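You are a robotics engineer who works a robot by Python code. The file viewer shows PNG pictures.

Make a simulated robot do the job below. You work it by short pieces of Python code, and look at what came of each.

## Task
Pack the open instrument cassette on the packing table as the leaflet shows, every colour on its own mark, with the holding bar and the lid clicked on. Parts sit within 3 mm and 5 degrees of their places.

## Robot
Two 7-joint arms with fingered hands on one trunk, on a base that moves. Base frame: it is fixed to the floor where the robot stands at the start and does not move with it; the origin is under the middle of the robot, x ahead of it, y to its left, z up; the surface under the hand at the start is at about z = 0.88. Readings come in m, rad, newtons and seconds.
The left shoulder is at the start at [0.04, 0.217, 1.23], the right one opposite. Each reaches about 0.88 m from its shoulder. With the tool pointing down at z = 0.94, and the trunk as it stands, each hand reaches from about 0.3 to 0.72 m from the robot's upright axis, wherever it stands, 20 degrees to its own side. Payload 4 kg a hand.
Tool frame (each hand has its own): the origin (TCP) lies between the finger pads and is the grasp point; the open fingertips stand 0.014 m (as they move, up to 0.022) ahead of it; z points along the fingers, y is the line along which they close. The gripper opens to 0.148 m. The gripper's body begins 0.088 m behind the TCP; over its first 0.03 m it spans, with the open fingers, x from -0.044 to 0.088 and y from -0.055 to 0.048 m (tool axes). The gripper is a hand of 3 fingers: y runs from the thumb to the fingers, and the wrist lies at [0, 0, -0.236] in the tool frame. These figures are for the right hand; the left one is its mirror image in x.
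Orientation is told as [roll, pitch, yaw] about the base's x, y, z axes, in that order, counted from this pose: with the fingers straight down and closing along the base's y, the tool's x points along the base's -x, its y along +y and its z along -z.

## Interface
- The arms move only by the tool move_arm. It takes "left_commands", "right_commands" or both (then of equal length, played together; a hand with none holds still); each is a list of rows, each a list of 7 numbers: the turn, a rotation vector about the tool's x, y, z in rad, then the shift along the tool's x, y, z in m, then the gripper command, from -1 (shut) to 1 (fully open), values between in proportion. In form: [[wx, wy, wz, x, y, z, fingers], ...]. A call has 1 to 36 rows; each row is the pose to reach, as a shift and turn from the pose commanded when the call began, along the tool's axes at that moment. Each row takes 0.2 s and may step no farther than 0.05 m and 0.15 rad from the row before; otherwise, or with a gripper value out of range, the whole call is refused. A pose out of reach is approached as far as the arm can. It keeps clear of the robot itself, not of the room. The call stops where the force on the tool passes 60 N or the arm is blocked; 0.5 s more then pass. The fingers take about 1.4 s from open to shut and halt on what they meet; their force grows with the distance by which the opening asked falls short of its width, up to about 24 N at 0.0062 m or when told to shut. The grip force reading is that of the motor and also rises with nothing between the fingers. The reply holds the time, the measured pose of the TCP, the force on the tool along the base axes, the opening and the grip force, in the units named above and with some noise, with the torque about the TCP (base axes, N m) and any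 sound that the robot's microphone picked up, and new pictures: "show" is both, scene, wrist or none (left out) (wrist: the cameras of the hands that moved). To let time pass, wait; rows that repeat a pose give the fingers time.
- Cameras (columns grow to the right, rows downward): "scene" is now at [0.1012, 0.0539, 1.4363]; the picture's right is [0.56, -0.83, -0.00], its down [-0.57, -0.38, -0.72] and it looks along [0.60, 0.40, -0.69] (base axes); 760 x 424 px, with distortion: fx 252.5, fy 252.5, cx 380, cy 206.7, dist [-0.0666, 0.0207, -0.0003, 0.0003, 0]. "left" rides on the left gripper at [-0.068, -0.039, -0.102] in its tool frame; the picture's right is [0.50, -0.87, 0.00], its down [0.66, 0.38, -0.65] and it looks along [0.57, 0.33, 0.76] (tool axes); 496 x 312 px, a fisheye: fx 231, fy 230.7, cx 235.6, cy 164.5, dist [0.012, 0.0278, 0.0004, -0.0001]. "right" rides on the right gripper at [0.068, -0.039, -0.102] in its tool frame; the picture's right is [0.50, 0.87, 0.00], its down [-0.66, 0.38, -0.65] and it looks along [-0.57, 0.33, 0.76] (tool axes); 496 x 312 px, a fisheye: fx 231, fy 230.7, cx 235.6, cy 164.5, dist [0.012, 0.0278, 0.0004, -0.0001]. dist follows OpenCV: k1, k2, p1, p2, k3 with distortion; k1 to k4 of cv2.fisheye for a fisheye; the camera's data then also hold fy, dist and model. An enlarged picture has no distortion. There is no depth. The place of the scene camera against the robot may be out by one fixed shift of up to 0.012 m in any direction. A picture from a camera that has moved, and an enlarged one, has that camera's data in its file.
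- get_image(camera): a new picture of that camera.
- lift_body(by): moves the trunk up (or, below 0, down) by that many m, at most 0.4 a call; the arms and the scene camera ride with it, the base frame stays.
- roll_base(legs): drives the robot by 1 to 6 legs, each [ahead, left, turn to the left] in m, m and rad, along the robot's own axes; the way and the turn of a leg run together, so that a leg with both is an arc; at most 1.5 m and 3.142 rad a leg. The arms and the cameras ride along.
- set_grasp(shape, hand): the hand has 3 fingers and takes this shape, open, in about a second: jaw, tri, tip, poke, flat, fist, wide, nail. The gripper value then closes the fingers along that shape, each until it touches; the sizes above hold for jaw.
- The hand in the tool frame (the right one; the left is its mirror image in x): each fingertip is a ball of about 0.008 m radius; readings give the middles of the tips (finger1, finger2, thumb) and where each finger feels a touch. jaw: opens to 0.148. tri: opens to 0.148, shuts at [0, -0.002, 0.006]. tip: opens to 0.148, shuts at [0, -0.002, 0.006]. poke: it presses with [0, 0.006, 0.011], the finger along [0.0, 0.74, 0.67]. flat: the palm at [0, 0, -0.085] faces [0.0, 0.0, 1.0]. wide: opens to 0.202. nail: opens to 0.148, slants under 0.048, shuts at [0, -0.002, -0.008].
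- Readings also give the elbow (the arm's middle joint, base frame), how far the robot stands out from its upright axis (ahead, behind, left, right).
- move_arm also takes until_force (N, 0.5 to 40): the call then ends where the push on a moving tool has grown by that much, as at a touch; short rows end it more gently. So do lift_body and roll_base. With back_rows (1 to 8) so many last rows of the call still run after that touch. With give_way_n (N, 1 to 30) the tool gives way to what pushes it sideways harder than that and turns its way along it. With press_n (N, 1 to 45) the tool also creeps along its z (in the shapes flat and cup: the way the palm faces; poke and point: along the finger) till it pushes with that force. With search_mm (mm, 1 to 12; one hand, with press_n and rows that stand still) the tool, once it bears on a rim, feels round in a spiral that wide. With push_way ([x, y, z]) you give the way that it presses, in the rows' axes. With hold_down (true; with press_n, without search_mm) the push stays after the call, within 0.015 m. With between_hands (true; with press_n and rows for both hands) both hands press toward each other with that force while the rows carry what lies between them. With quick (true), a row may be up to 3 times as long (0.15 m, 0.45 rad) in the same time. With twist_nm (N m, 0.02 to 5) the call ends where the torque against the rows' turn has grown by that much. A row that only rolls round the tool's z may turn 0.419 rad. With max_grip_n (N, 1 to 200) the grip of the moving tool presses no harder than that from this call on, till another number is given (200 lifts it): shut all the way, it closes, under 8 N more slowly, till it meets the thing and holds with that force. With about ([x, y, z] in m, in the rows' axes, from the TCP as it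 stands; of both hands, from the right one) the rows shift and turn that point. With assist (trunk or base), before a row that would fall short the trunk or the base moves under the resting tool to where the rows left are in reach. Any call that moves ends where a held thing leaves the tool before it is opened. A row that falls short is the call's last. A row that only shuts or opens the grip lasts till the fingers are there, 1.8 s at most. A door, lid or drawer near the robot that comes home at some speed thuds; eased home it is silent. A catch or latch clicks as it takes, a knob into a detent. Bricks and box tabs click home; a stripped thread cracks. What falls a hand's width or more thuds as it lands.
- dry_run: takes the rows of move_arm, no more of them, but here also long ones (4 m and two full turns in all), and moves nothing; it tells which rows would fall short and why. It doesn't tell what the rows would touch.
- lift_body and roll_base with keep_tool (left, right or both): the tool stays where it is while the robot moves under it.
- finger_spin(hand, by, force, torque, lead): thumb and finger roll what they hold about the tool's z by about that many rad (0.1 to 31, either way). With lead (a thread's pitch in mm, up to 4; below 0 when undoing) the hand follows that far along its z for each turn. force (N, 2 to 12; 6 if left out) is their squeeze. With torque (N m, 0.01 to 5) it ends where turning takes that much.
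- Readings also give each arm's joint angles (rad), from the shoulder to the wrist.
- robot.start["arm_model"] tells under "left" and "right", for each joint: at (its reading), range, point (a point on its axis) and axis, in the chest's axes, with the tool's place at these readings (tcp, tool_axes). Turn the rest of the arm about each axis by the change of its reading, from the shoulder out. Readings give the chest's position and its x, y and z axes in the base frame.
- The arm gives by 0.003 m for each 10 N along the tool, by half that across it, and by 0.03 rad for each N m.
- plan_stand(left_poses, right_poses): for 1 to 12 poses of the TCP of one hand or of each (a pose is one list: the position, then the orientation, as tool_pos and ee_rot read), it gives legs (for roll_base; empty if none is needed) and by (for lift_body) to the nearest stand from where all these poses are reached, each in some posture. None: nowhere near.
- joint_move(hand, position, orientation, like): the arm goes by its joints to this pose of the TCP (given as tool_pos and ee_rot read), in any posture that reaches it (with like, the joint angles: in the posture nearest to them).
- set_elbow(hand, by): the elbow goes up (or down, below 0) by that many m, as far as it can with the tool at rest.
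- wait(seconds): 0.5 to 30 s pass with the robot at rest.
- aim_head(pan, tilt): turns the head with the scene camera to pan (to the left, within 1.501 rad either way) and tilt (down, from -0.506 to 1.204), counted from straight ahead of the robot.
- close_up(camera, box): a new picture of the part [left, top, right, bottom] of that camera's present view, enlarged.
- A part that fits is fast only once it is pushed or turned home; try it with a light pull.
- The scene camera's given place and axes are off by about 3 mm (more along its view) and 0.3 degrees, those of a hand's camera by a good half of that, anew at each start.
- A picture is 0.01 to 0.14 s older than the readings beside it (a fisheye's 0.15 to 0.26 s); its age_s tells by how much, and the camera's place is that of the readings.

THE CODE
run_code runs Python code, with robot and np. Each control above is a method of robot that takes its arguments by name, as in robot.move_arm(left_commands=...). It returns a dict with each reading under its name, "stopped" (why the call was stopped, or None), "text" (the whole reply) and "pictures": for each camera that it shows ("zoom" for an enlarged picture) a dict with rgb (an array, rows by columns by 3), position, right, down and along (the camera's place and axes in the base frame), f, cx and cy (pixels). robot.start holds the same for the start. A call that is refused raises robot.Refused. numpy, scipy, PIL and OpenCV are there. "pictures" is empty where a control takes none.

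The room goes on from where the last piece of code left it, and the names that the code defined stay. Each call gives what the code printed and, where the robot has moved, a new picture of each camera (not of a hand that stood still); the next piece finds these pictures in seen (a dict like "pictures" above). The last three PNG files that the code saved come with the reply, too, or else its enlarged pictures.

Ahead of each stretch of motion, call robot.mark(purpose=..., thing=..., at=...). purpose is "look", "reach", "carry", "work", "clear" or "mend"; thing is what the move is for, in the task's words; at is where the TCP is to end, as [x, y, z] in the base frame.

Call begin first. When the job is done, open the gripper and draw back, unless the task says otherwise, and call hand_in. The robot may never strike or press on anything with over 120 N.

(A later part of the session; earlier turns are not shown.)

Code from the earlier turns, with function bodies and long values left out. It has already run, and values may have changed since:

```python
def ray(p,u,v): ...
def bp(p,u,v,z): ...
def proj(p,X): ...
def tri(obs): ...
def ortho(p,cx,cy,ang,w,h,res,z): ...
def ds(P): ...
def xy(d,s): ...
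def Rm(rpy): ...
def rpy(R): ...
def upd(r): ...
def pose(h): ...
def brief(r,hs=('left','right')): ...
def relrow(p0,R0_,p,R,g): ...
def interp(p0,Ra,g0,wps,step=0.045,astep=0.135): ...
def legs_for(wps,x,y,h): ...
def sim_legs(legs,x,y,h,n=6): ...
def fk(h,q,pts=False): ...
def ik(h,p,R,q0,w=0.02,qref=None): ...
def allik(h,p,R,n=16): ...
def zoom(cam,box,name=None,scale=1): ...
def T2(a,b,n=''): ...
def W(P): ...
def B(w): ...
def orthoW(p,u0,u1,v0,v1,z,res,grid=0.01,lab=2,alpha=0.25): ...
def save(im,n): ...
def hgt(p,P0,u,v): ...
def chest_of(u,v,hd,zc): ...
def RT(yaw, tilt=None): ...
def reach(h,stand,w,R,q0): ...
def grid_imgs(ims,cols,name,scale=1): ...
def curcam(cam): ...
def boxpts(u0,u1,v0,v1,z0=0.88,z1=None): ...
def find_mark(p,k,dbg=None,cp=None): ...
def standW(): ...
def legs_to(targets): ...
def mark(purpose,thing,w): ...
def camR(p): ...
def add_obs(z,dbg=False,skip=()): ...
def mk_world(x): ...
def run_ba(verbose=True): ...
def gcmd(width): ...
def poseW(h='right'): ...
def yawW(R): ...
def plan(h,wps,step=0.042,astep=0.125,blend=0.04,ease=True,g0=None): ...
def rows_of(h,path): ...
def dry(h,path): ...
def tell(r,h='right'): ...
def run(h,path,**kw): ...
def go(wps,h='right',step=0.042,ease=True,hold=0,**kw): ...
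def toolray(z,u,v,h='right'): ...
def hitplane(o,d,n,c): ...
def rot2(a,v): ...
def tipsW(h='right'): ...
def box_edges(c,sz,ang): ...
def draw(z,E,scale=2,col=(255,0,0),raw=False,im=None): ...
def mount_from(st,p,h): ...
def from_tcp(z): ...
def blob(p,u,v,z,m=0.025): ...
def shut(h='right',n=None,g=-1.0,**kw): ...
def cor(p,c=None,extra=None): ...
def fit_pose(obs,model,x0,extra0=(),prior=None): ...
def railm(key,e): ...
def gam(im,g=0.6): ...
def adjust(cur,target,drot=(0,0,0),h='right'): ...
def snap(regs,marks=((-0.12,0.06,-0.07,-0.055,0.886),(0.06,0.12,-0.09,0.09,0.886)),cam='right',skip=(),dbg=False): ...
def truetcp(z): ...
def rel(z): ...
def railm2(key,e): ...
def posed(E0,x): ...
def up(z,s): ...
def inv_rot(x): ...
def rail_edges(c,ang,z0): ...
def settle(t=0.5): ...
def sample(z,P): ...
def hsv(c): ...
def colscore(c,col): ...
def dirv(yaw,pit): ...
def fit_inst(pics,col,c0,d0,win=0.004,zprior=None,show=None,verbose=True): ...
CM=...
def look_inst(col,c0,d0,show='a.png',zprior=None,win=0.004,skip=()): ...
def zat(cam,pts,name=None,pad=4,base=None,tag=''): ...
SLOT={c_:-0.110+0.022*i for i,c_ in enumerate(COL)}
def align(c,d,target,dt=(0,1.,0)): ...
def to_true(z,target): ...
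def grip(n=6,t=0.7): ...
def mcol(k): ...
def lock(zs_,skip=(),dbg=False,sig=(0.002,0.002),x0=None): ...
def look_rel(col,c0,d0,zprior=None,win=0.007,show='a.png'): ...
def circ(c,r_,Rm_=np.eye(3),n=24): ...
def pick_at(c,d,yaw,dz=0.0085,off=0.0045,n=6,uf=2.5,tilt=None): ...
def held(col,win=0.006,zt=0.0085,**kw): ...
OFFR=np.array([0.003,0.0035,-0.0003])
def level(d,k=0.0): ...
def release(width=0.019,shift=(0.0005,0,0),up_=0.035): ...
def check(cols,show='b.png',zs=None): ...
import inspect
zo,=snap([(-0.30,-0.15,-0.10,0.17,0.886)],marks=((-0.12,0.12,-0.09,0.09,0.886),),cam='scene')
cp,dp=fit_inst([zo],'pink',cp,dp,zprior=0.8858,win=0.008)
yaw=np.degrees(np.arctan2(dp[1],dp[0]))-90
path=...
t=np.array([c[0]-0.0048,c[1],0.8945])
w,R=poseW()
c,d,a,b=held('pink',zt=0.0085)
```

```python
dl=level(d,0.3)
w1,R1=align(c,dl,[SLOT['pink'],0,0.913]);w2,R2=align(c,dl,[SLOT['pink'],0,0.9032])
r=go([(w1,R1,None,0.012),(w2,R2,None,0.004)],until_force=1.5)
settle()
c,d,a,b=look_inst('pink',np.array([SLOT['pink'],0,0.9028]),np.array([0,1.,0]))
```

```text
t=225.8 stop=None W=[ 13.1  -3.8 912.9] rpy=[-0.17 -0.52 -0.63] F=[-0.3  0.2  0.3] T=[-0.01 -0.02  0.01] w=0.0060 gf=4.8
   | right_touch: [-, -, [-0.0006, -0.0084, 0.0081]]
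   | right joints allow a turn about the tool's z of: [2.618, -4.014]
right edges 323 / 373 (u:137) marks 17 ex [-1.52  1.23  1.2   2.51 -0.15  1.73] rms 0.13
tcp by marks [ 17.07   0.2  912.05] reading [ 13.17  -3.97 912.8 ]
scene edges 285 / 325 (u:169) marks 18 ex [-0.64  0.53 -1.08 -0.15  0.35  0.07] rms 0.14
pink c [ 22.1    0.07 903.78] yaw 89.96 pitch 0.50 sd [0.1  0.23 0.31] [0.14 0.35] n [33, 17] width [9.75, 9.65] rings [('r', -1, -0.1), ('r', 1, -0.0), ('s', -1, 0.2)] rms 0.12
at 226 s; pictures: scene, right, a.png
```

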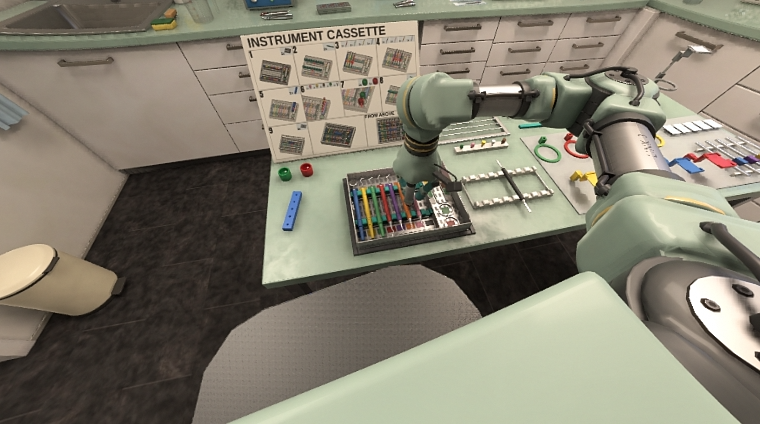

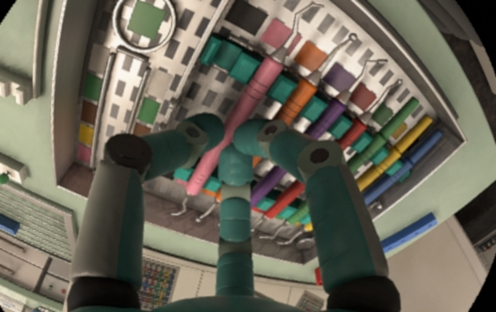

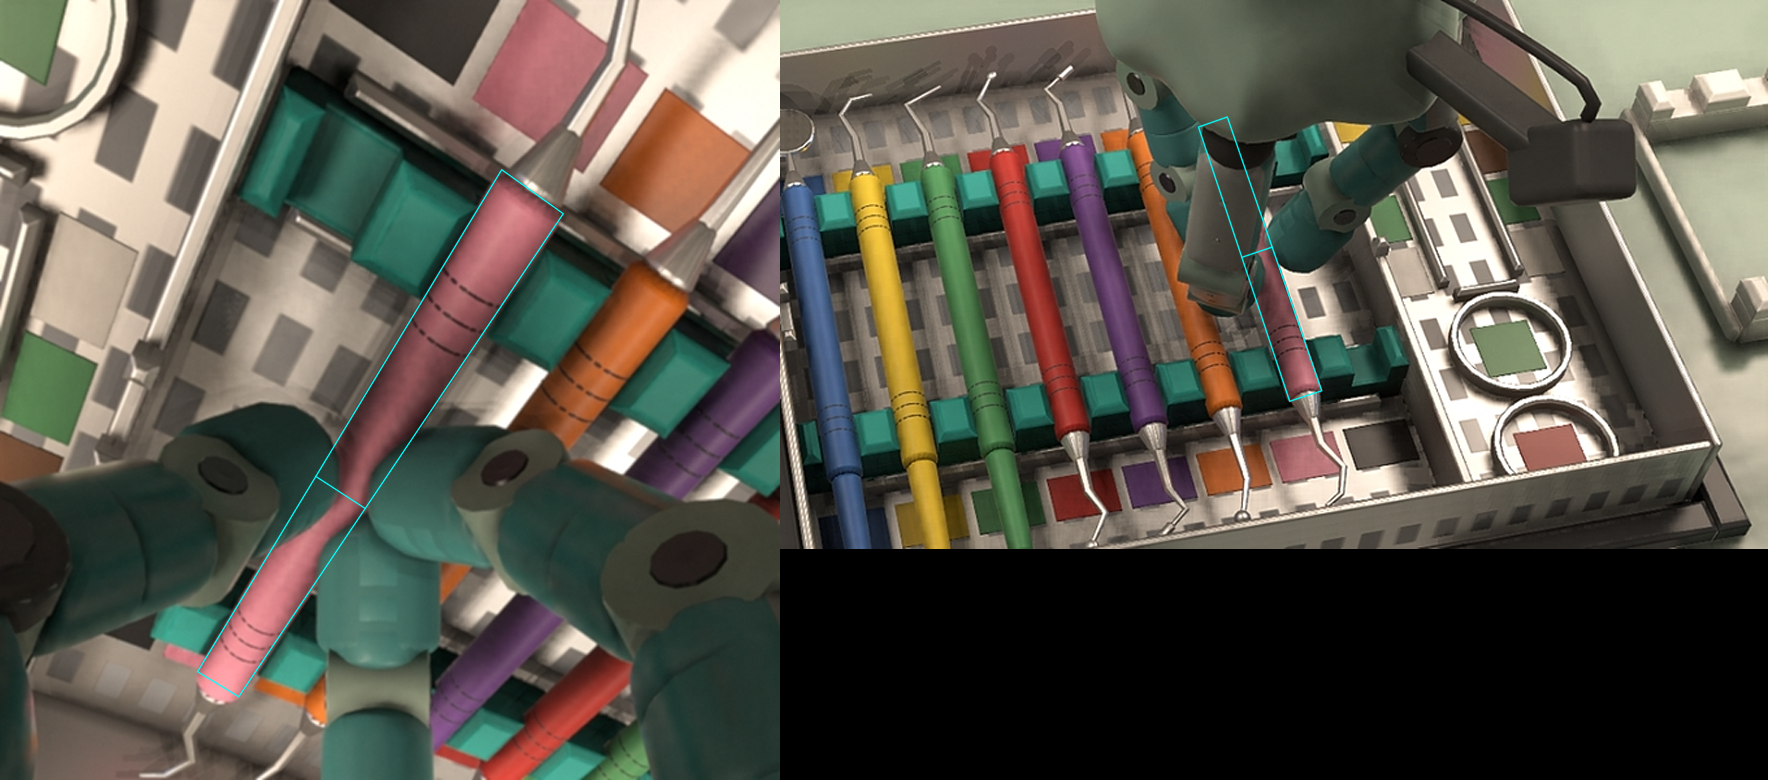

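```python
w,R=poseW()
mark('clear','pink instrument',w+[0.002,0,0.04])
r=go([(w+[0.0006,0,-0.0003],R,gcmd(0.0165))],ease=False)
r=go([(w+[0.001,0,0.012],R,None,0.006),(w+[0.001,0,0.04],R,None,0.02)])
z=check(['orange','pink'])
zk,=snap([(0.25,0.31,-0.10,0.10,0.9)],marks=((-0.12,0.12,-0.09,0.09,0.886),),cam='scene')
save(up(zk,1.5),'a.png')
```

```text
t=227.5 stop=None W=[ 13.5  -4.  913.3] rpy=[-0.17 -0.52 -0.63] F=[ 0.9 -0.   1.1] T=[-0.02  0.01 -0.03] w=0.0163 gf=0.0
   | right_touch: [[0.0161, 0.0135, 0.0111], -, -]
   | right joints allow a turn about the tool's z of: [2.618, -4.014]
t=229.5 stop=None W=[ 13.9  -2.6 953. ] rpy=[-0.11 -0.52 -0.63] F=[-0.1  0.2  0. ] T=[-0.    0.03 -0.01] w=0.0171 gf=0.0
   | right joints allow a turn about the tool's z of: [2.967, -4.014]
scene edges 365 / 437 (u:214) marks 21 ex [-0.39  0.28 -0.69 -0.7  -0.18  0.1 ] rms 0.17
orange c [ -0.35   1.   900.  ] yaw 89.78 pitch -0.01 sd [0.16 0.41 0.3 ] [0.29 0.17] n [38] width [9.8] rings [('s', -1, -0.2), ('s', 1, 0.2)] rms 0.32
pink c [ 22.08   1.1  900.  ] yaw 90.39 pitch -0.00 sd [0.33 0.51 0.3 ] [0.71 0.17] n [24] width [9.7] rings [('s', -1, -0.0)] rms 0.12
scene edges 363 / 437 (u:210) marks 21 ex [-0.38  0.27 -0.68 -0.72 -0.21  0.04] rms 0.17
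at 229 s; pictures: scene, right, b.png, a.png
```

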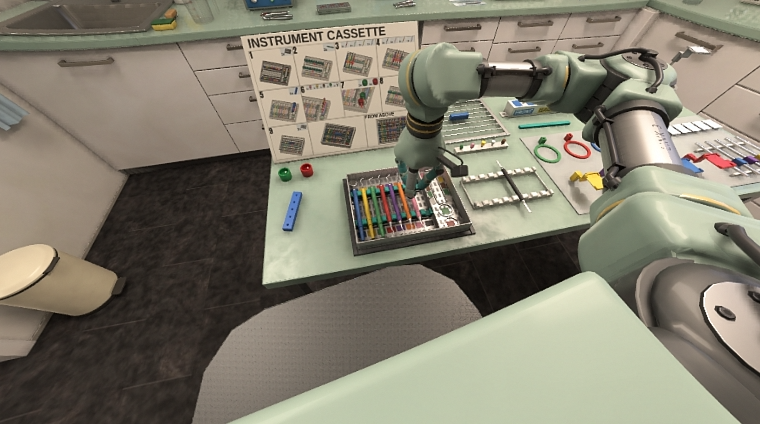

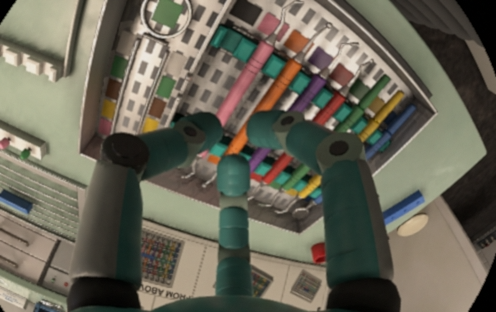

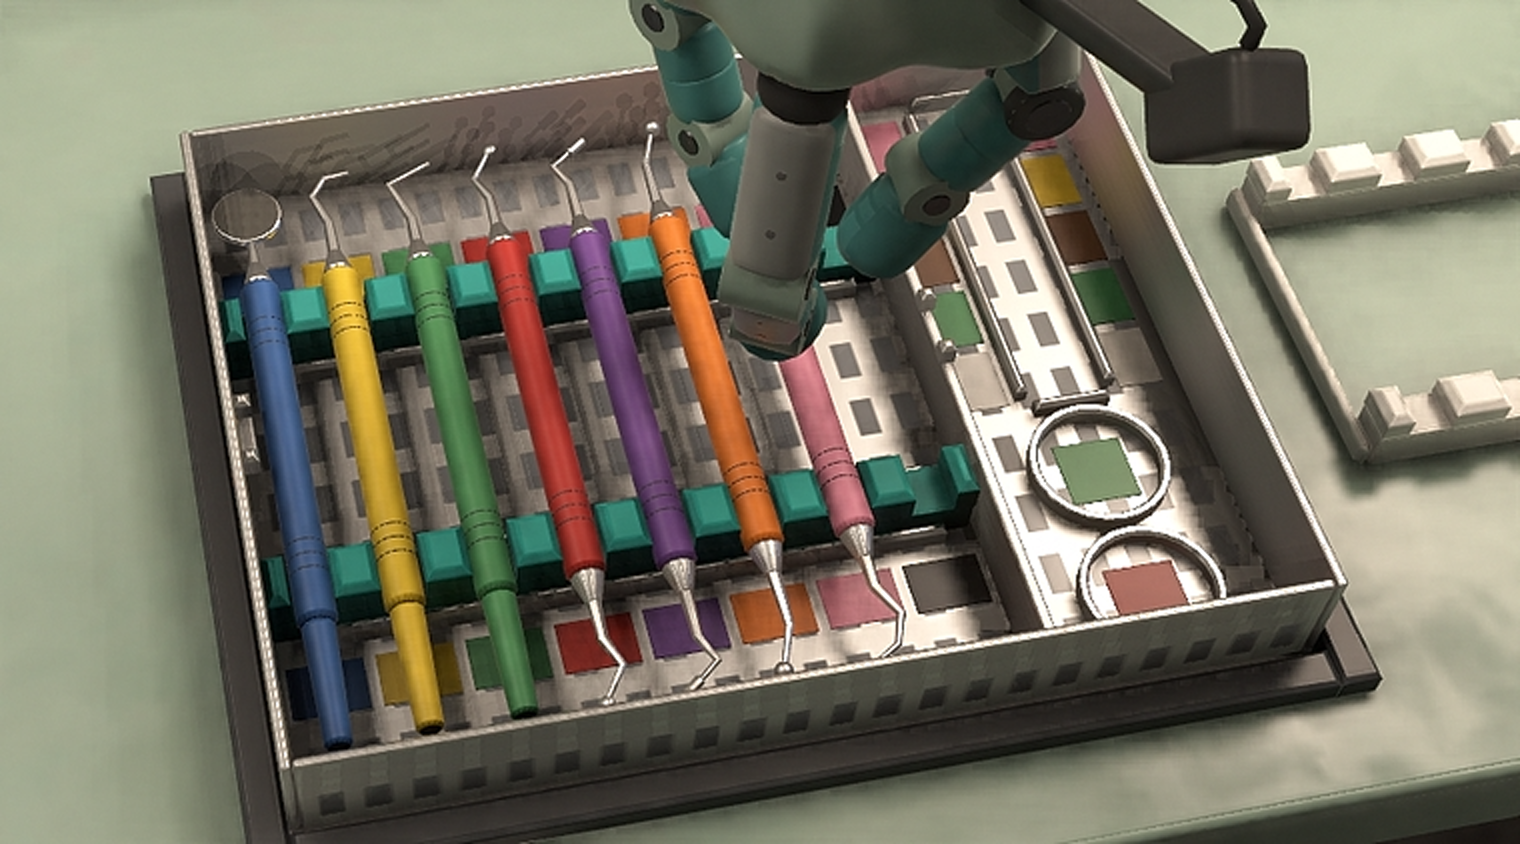

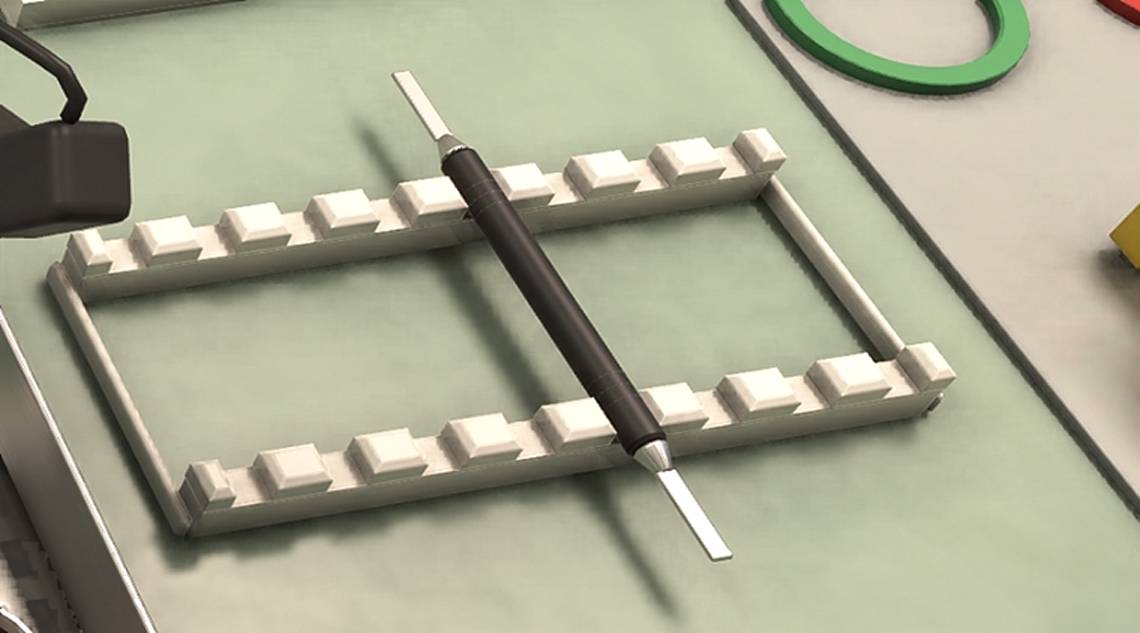

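```python
colscore0=colscore
VB=[0.40]
def colscore(c,col):
    if col!='black': return colscore0(c,col)
    c0=np.nan_to_num(c);V=c0.max(1)/255
    s=np.minimum((VB[0]-V)/0.1+0.5,(c0[:,0]-c0[:,1])/8+0.5)
    s=np.clip(s,0,1);s[np.isnan(c[:,0])]=0;return s
ck,dk=fit_inst([zk],'black',np.array([0.2786,0,0.899]),np.array([0,1.,0]),zprior=0.899,win=0.006,show='a.png')
t=np.array([0.24953+0.0261-0.0047,-0.0039,0.932])
mark('reach','black instrument',np.r_[t[:2],0.906])
r=go([(t+[-0.03,0,0.022],RT(0),gcmd(0.022)),(t,RT(0),None,0.02)]);settle()
c,d,a=look_rel('black',np.array([0.2756,-0.0039,0.899]),np.array([0,1.,0]),zprior=0.899,show='b.png')
```

```text
black c [276.65  -0.01 899.  ] yaw 90.36 pitch -0.00 sd [ 3.28 10.    0.3 ] [5.48 0.17] n [1] width [9.6] rings [] rms 0.02
t=232.6 stop=None W=[272.5  -3.9 930.5] rpy=[0.17 0.17 0.  ] F=[0.1 0.5 0.1] T=[-0.01 -0.01 -0.01] w=0.0224 gf=0.0
   | right joints allow a turn about the tool's z of: [3.316, -2.618]
black c [276.38  -2.62 898.78] yaw 89.98 pitch -0.08 sd [0.14 0.46 0.42] [0.21 0.2 ] n [25] width [9.6] rings [('r', -1, -1.4), ('r', 1, 4.5)] rms 0.33
at 233 s; pictures: scene, right, a.png, b.png
```

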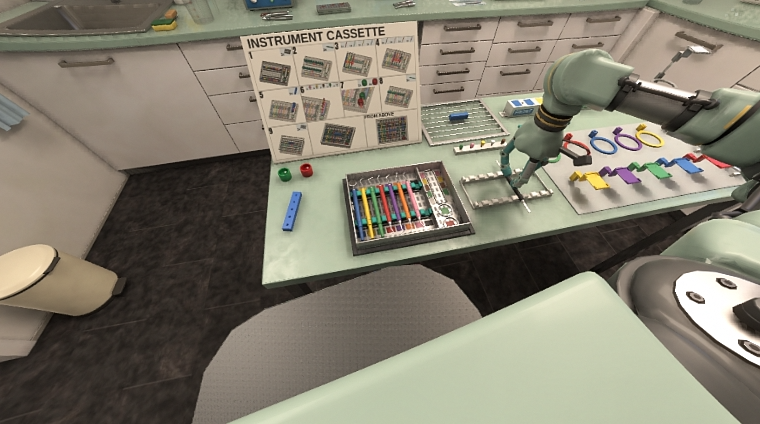

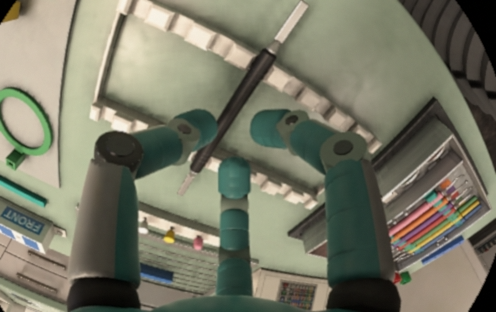

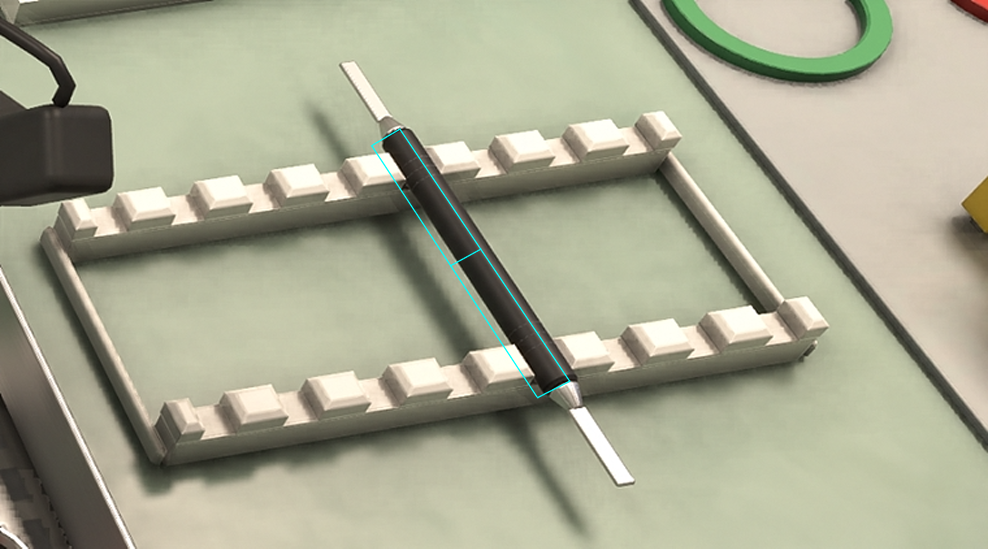

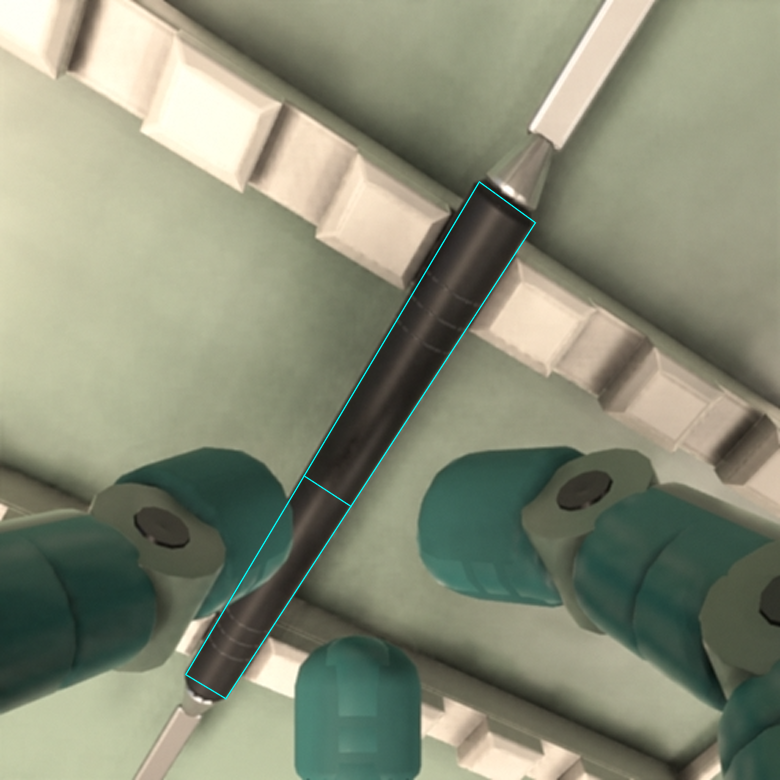

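```python
src=inspect.getsource(fit_inst)
src=src.replace("dk/=gaussian_filter1d(V,20)+5","dk/=gaussian_filter1d(V,20)+5;dk=-dk if col=='black' else dk")
exec(src,globals())
p=np.array([0.279,0.0,0.899]);n=np.array([1,0,0.])
print(np.round(sample(zk,p+np.arange(-0.012,0.012,0.001)[:,None]*n)).astype(int).tolist())
p=np.array([0.2764,-0.02,0.899])
print(np.round(sample(a,p+np.arange(-0.012,0.012,0.001)[:,None]*n)).astype(int).tolist())
c,d=fit_inst([a],'black',c,d,zprior=0.899,show='b.png')
```

```text
[[159, 162, 138], [164, 166, 142], [167, 169, 145], [170, 172, 147], [168, 170, 145], [163, 165, 140], [149, 151, 133], [34, 34, 26], [33, 33, 27], [36, 35, 30], [39, 36, 31], [46, 42, 38], [58, 54, 48], [70, 64, 58], [71, 64, 58], [83, 75, 68], [111, 100, 91], [100, 90, 83], [71, 65, 60], [78, 76, 64], [182, 186, 161], [180, 183, 156], [179, 182, 155], [177, 180, 153]]
[[159, 162, 136], [157, 161, 134], [154, 157, 130], [147, 151, 124], [134, 138, 114], [125, 128, 106], [112, 114, 95], [99, 100, 84], [38, 36, 30], [39, 36, 31], [49, 44, 39], [44, 39, 34], [61, 56, 49], [69, 61, 54], [54, 49, 44], [43, 41, 36], [41, 39, 33], [52, 51, 41], [118, 121, 99], [116, 120, 98], [115, 119, 97], [117, 122, 99], [117, 122, 99], [121, 126, 103]]
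black c [276.45  -3.11 899.07] yaw 89.88 pitch 0.02 sd [0.11 0.21 0.28] [0.21 0.17] n [25] width [9.55] rings [('r', -1, 0.3), ('r', 1, -0.4)] rms 0.41
at 233 s; pictures: b.png
```

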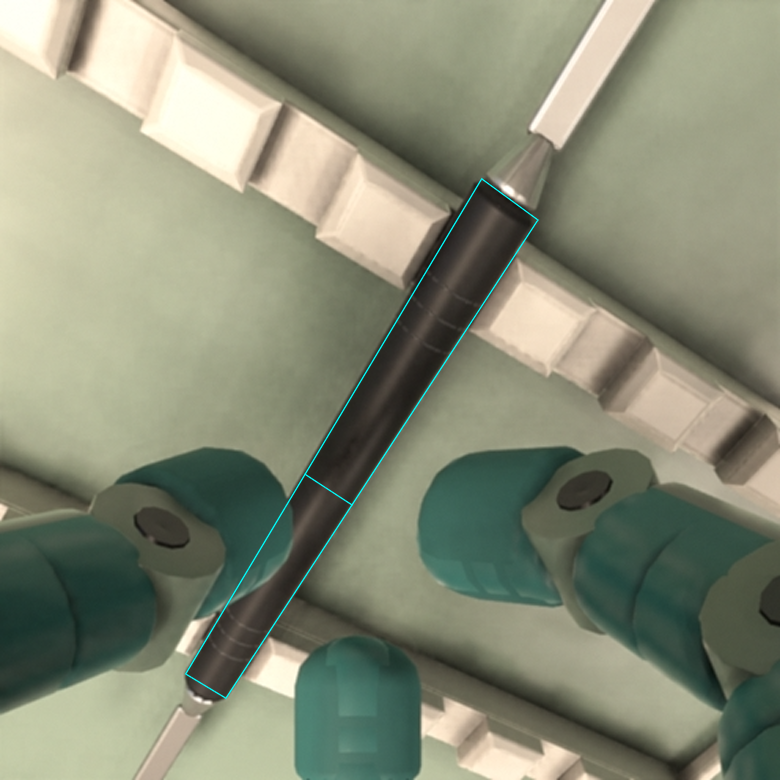

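```python
def colscore(c,col):
    if col!='black': return colscore0(c,col)
    c0=np.nan_to_num(c);V=c0.max(1)/255
    s=np.minimum((VB[0]-V)/0.1+0.5,(c0[:,0]-c0[:,1]+5)/8+0.5)
    s=np.clip(s,0,1);s[np.isnan(c[:,0])]=0;return s
VB[0]=0.36
r=pick_at(c,d,-0.1,dz=0.0073,off=0.0047,n=7,uf=2.5)
c,d,a=look_rel('black',c,d,show='a.png',zprior=0.899)
print(c-poseW()[0])
```

```text
t=234.8 stop=None W=[271.1  -4.4 905.6] rpy=[0.17 0.17 0.06] F=[ 0.6  0.2 -0.1] T=[-0.02 -0.03 -0.03] w=0.0224 gf=0.0
   | right joints allow a turn about the tool's z of: [3.316, -2.618]
t=236.7 stop=None W=[271.9  -4.  907.2] rpy=[0.17 0.17 0.06] F=[0.5 0.3 1.9] T=[ 0.01 -0.01  0.02] w=0.0063 gf=6.6
   | right_mean force: [-0.09, 0.23, 1.0]
   | right_touch: [[0.0035, 0.0026, 0.0067], -, [-0.0001, -0.0102, 0.0079]]
   tips [[0.0062, 0.005, 0.0059], [-0.0056, 0.0054, 0.0049], [0.0001, -0.0151, 0.0072]]
black c [278.28  -3.92 899.26] yaw 91.92 pitch 0.09 sd [0.5  0.37 0.44] [0.67 0.2 ] n [8] width [9.7] rings [('r', -1, 1.0), ('r', 1, -2.3)] rms 0.62
[ 0.0064  0.0001 -0.0079]
at 237 s; pictures: scene, right, a.png
```

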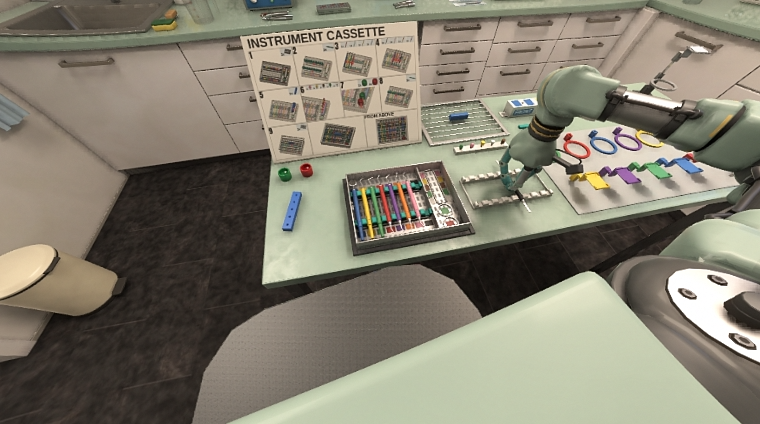

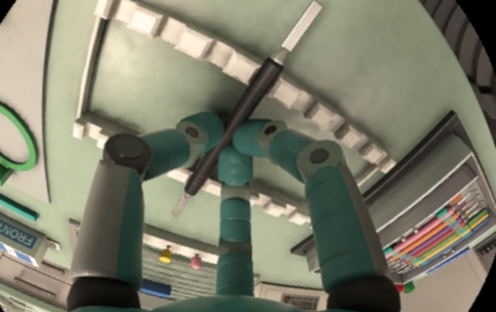

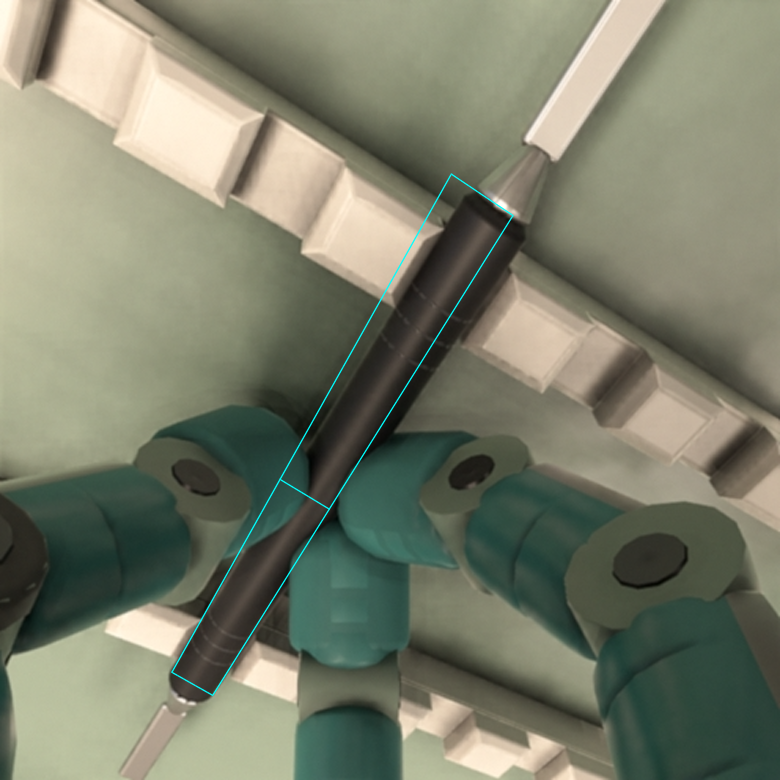

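```python
w,R=poseW()
mark('carry','black instrument',np.array([SLOT['black']-0.0085,-0.003,0.922]))
r=go([(w+[0,0,0.02],R,None,0.007),(w+[-0.01,0,0.048],R,None,0.025),(np.array([SLOT['black']+0.02,-0.003,0.953]),RT(0),None),(np.array([SLOT['black']-0.0085,-0.003,0.938]),RT(0),None,0.025)])
settle()
c,d,a,b=held('black',zt=0.008)
```

```text
t=239.8 stop=None W=[ 33.8  -2.9 935.8] rpy=[-0.29  0.   -0.17] F=[ 0.1 -0.1  0.4] T=[0.01 0.02 0.  ] w=0.0060 gf=7.1
   | right_touch: [-, -, [-0.0006, -0.0104, 0.0095]]
   | right joints allow a turn about the tool's z of: [2.967, -4.014]
right edges 339 / 368 (u:150) marks 19 ex [-2.    0.57  1.06 -0.43  0.76 -0.36] rms 0.12
tcp by marks [ 37.47   1.06 935.58] reading [ 33.5   -2.74 935.7 ]
scene edges 363 / 402 (u:219) marks 20 ex [-0.49  0.41 -0.74 -0.28  0.   -0.08] rms 0.17
black c [ 42.34   2.03 927.13] yaw 89.97 pitch 0.74 sd [0.26 0.48 0.88] [0.26 0.77] n [28, 2] width [9.65, 10.22] rings [('r', -1, 0.2), ('r', 1, -0.1), ('s', -1, -0.3)] rms 0.36
in tool [-0.9 -4.8  8.5] [-1.    -0.001 -0.009]
at 240 s; pictures: scene, right, a.png
```

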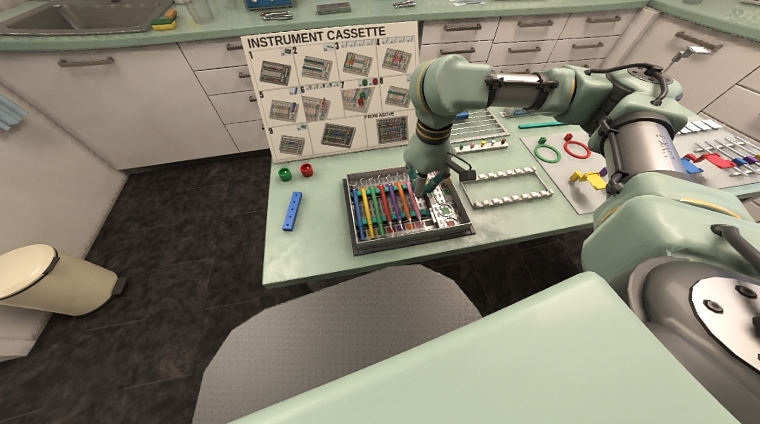

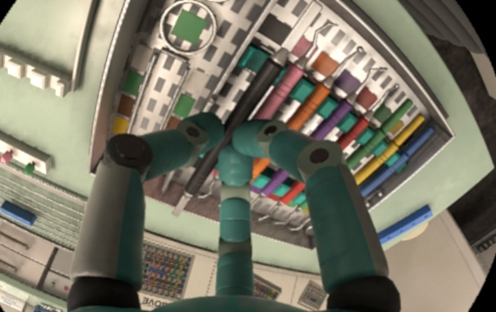

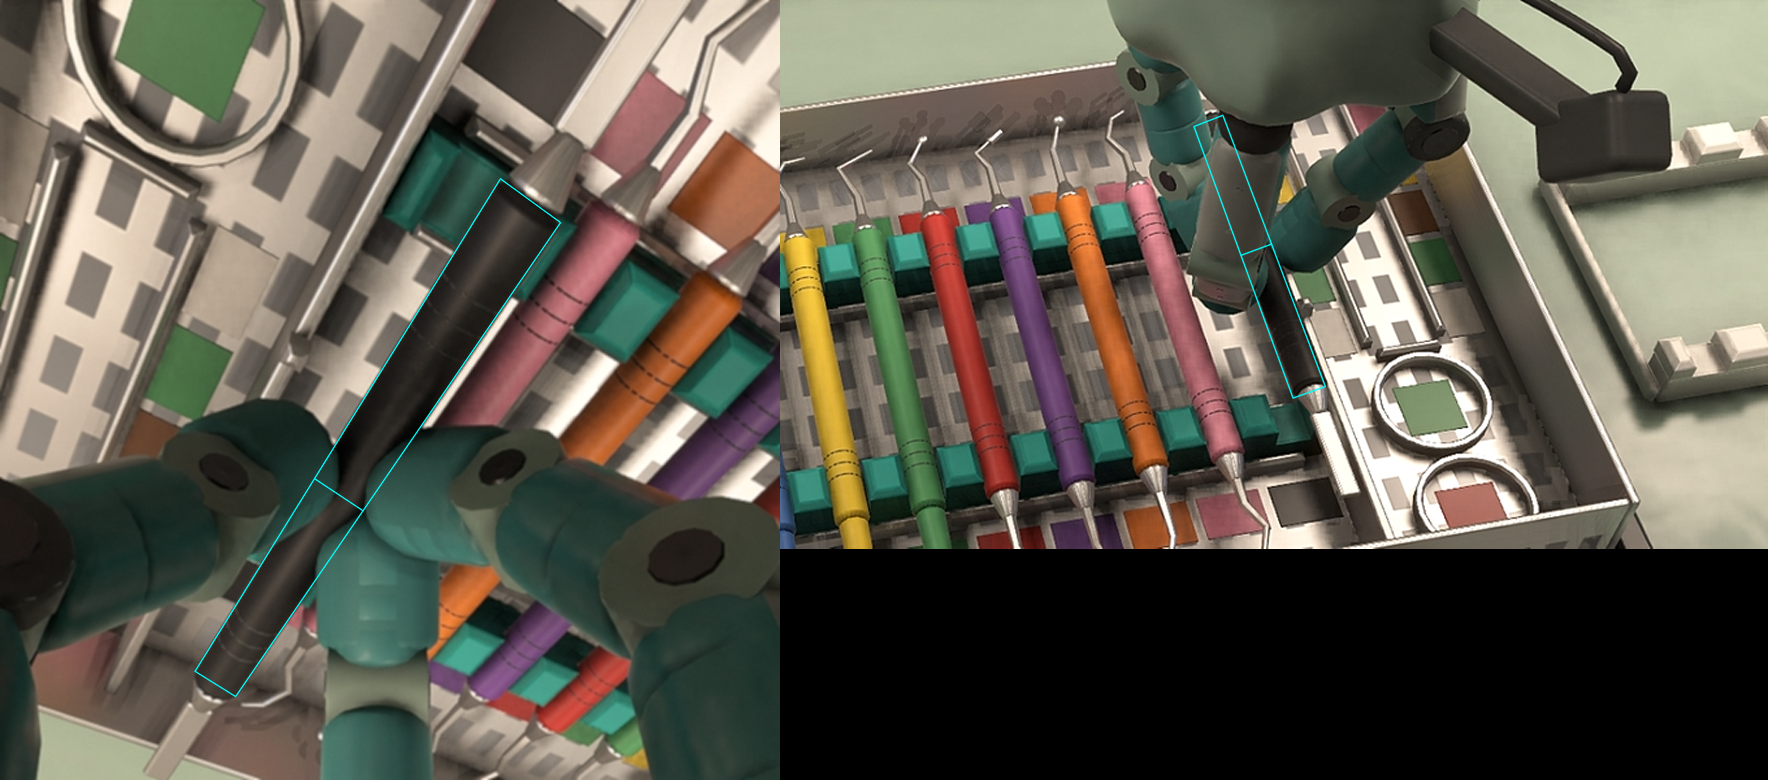

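```python
dl=level(d,0.3)
w1,R1=align(c,dl,[SLOT['black'],-0.0003,0.920]);w2,R2=align(c,dl,[SLOT['black'],-0.0003,0.9105])
r=go([(w1,R1,None,0.008),(w2,R2,None,0.003)],until_force=1.2)
settle()
c,d,a,b=held('black',zt=0.0085)
```

```text
t=242.0 stop=stopped in row 6 (right hand): the force on the tool changed by as much as was asked; the commanded pose now lies on the row's line, as far along as the tool got W=[ 35.7  -4.9 925.4] rpy=[-0.46 -0.34 -0.06] F=[0.  0.8 0.1] T=[ 0.02 -0.01  0.  ] w=0.0060 gf=6.9
   | right_touch: [-, -, [0.0005, -0.0093, 0.0096]]
   | right joints allow a turn about the tool's z of: [2.967, -4.014]
   | stopped in row 6 (right hand): the force on the tool changed by as much as was asked; the commanded pose now lies on the row's line, as far along as the tool got
right edges 305 / 345 (u:126) marks 17 ex [-0.58 -0.53  1.59 -4.41 -1.74 -2.5 ] rms 0.13
tcp by marks [ 39.48  -0.78 924.59] reading [ 36.25  -4.83 924.3 ]
scene edges 340 / 384 (u:204) marks 22 ex [-0.39  0.2  -0.69 -0.66 -0.1  -0.01] rms 0.16
black c [ 44.74  -0.43 917.75] yaw 89.99 pitch -0.17 sd [0.19 0.38 0.61] [0.19 0.53] n [21, 4] width [9.45, 9.97] rings [('r', -1, -0.6), ('r', 1, 0.6), ('s', -1, 0.2)] rms 1.48
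in tool [-0.4 -5.2  6.9] [-1.     0.     0.003]
at 243 s; pictures: scene, right, a.png
```

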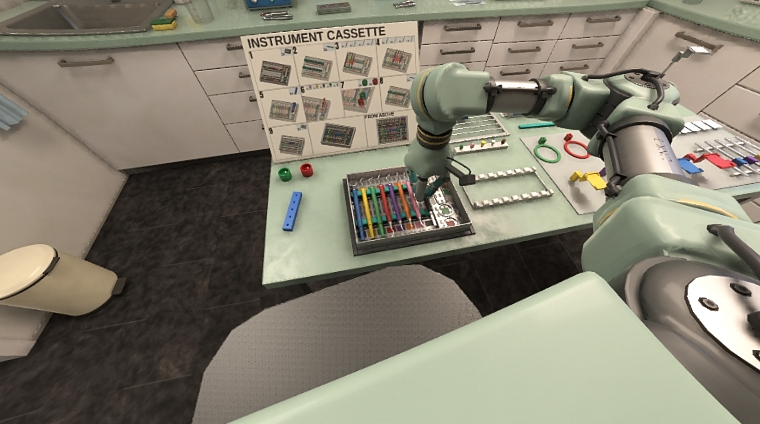

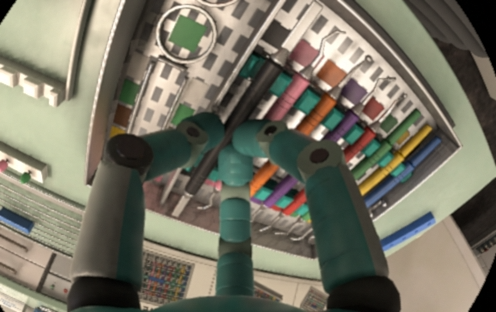

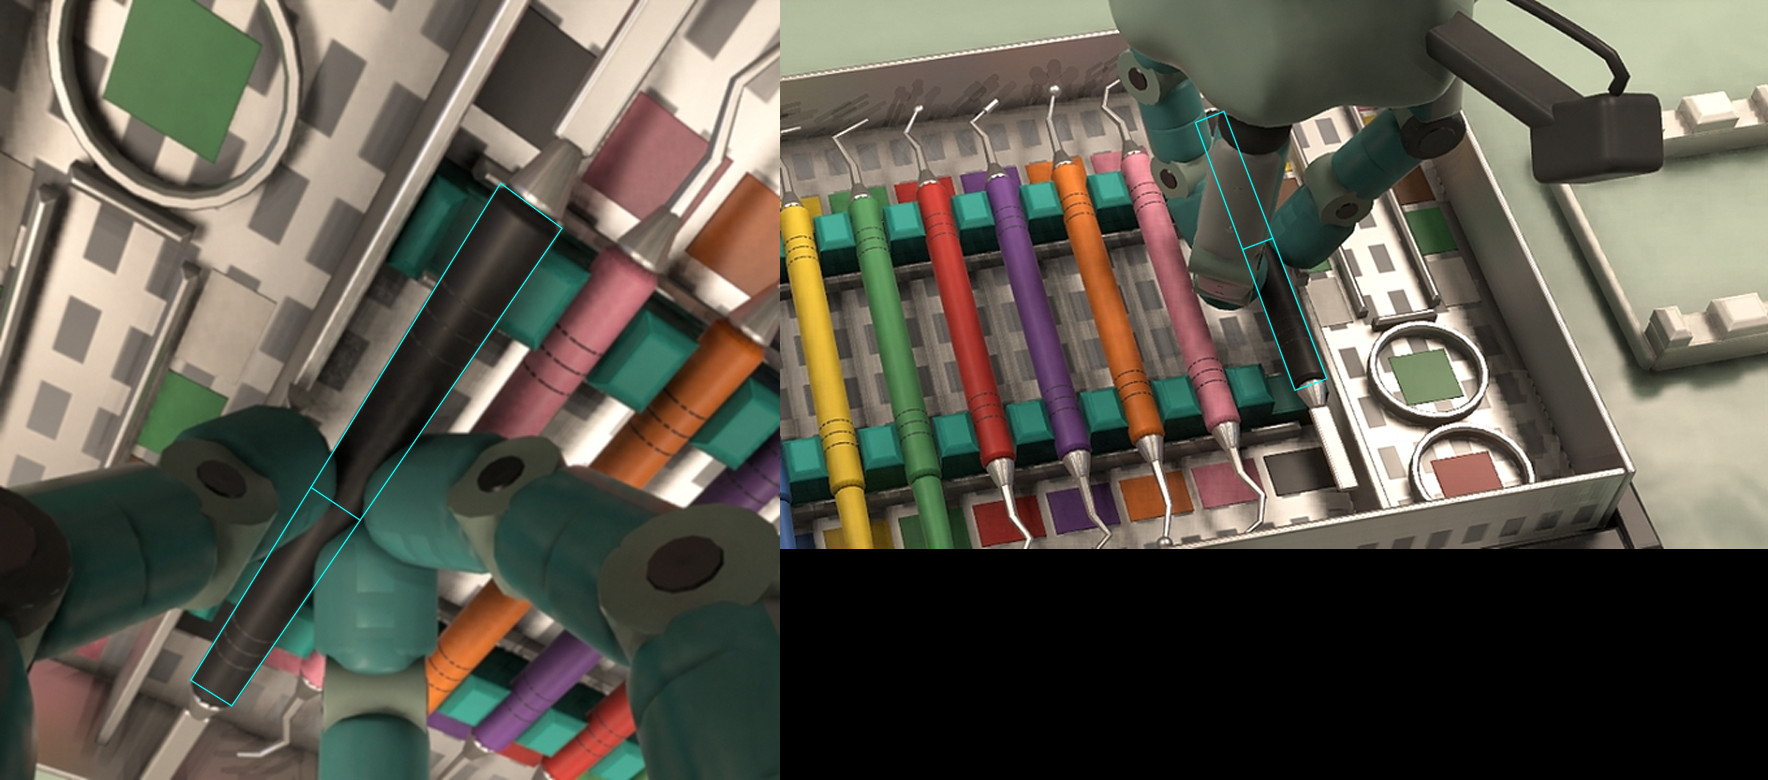

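```python
w,R=poseW()
r=go([(w+[-0.0005,0.0003,-0.005],RT(0),None,0.0015)],until_force=2,ease=False)
r=settle();tell(r)
c,d,a,b=held('black',zt=0.0085)
```

```text
t=243.7 stop=stopped in row 3 (right hand): the force on the tool changed by as much as was asked; the commanded pose now lies on the row's line, as far along as the tool got W=[ 34.2  -3.7 926.2] rpy=[-0.29 -0.11  0.12] F=[-0.3  0.8 -0.7] T=[ 0.02 -0.01  0.  ] w=0.0060 gf=7.6
   | right_touch: [-, -, [-0.0005, -0.0097, 0.0086]]
   | right joints allow a turn about the tool's z of: [2.967, -4.014]
   | stopped in row 3 (right hand): the force on the tool changed by as much as was asked; the commanded pose now lies on the row's line, as far along as the tool got
t=244.2 stop=None W=[ 34.1  -3.9 926.2] rpy=[-0.29 -0.11  0.12] F=[-0.3 -0.3  0.4] T=[ 0.02 -0.01  0.01] w=0.0060 gf=7.3
   | right_mean force: [0.14, -0.41, 0.12]
   | right_touch: [-, -, [-0.0004, -0.01, 0.0094]]
right edges 312 / 354 (u:136) marks 18 ex [-2.26  0.34  1.26  0.84 -0.46 -0.35] rms 0.13
tcp by marks [ 38.6   -0.94 924.01] reading [ 34.1   -3.94 926.2 ]
scene edges 343 / 382 (u:202) marks 20 ex [-0.42  0.17 -0.75 -0.78 -0.12  0.02] rms 0.16
black c [ 43.67  -0.43 919.01] yaw 89.07 pitch -0.07 sd [ 2.97 10.    9.7 ] [1.69 5.49] n [10, 0] width [9.17, 0.0] rings [] rms 0.59
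in tool [-0.5 -5.1  5. ] [-1.    -0.018  0.001]
at 244 s; pictures: scene, a.png
```

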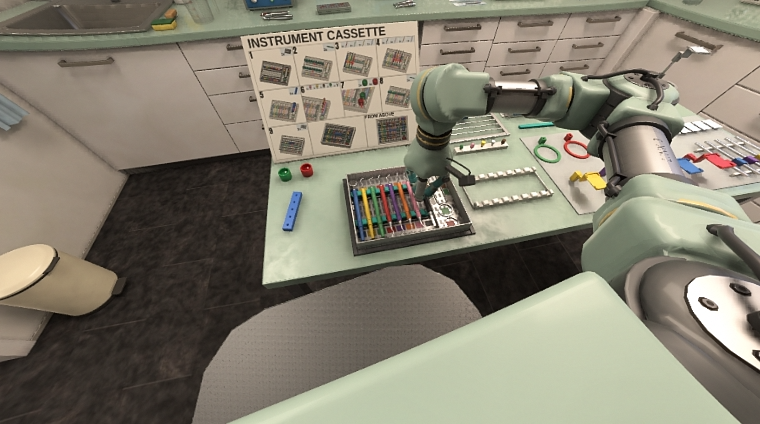

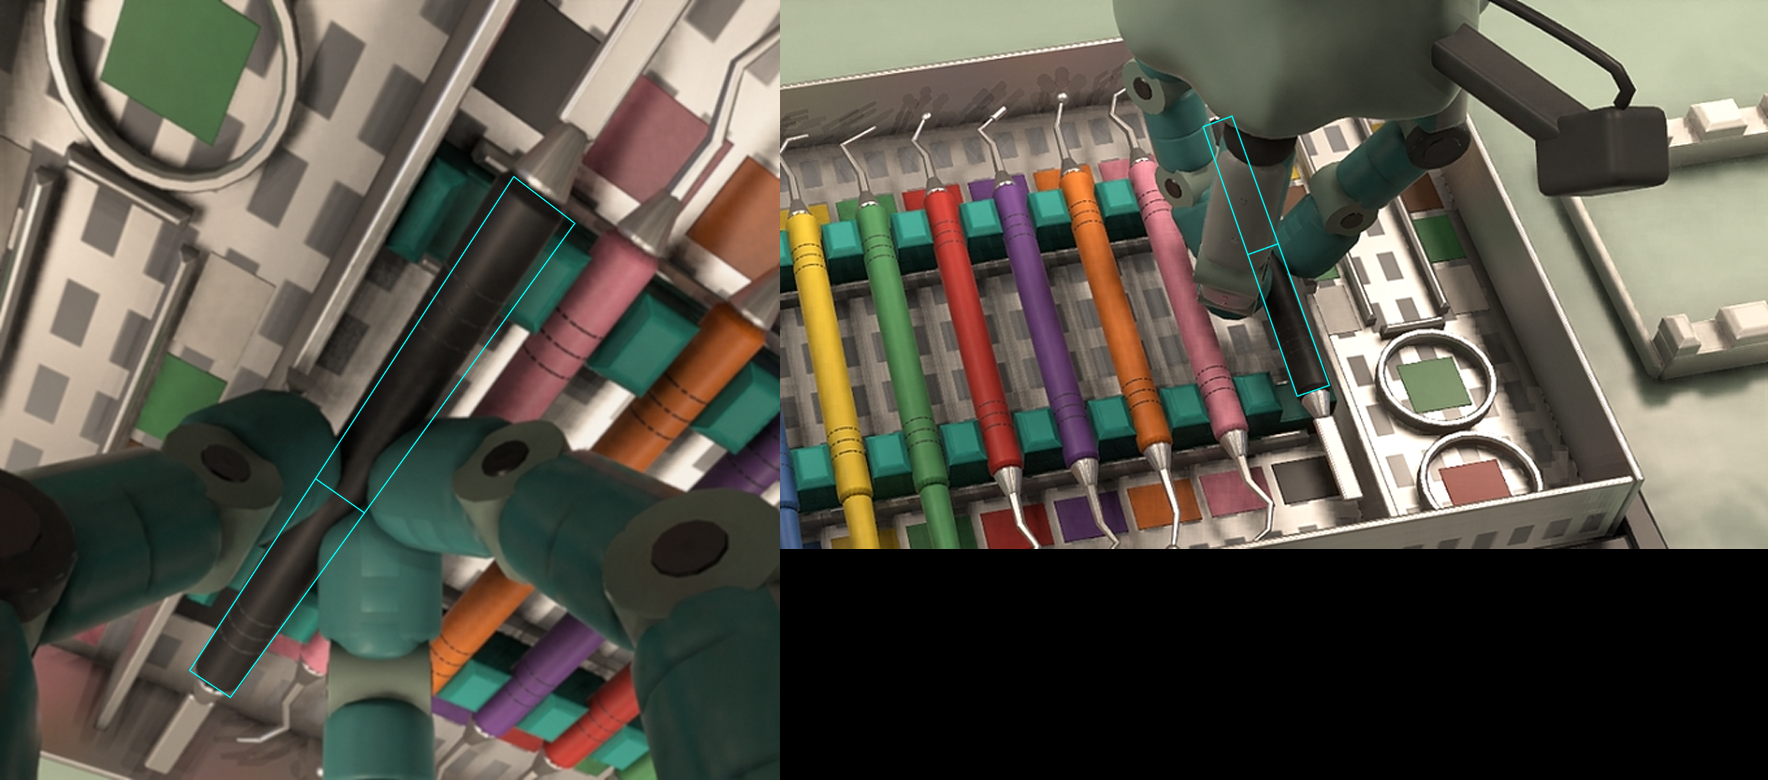

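```python
w,R=poseW()
mark('clear','black instrument',w+[0,0,0.035])
r=go([(w+[0.0003,0,0.0003],R,gcmd(0.018))],ease=False)
r=go([(w+[0,0,0.008],R,None,0.008),(w+[-0.01,0,0.03],R,None,0.02)]);settle()
z=check(['pink','black'])
a,=snap([(0.0,0.125,-0.095,0.095,0.886,0.91)],marks=CM);save(up(a,2),'a.png')
```

```text
t=245.8 stop=None W=[ 35.   -6.  924.7] rpy=[-0.29 -0.11  0.12] F=[-0.3  0.1  0.6] T=[ 0.01 -0.    0.  ] w=0.0182 gf=0.0
   | right joints allow a turn about the tool's z of: [2.967, -4.014]
t=247.2 stop=None W=[ 25.5  -1.7 956.1] rpy=[-0.29 -0.11  0.12] F=[ 0.8 -0.7  0.4] T=[0.02 0.   0.02] w=0.0178 gf=0.1
   | right joints allow a turn about the tool's z of: [2.967, -4.014]
scene edges 373 / 435 (u:220) marks 21 ex [-0.37  0.37 -0.79 -0.41 -0.25 -0.01] rms 0.17
pink c [ 22.35   1.   899.99] yaw 89.90 pitch -0.01 sd [0.19 0.42 0.3 ] [0.35 0.17] n [30] width [9.97] rings [('s', -1, -0.2), ('s', 1, 0.3)] rms 0.18
black c [ 43.84   0.08 900.  ] yaw 89.77 pitch 0.00 sd [4.18 0.56 0.3 ] [5.15 0.17] n [2] width [9.62] rings [('s', -1, -0.0)] rms 0.14
right edges 447 / 479 (u:214) marks 20 ex [-1.65  0.28  1.    0.11  1.27  1.26] rms 0.14
tcp by marks [ 28.86   1.41 954.74] reading [ 25.51  -1.62 956.  ]
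at 248 s; pictures: scene, right, b.png, a.png
```

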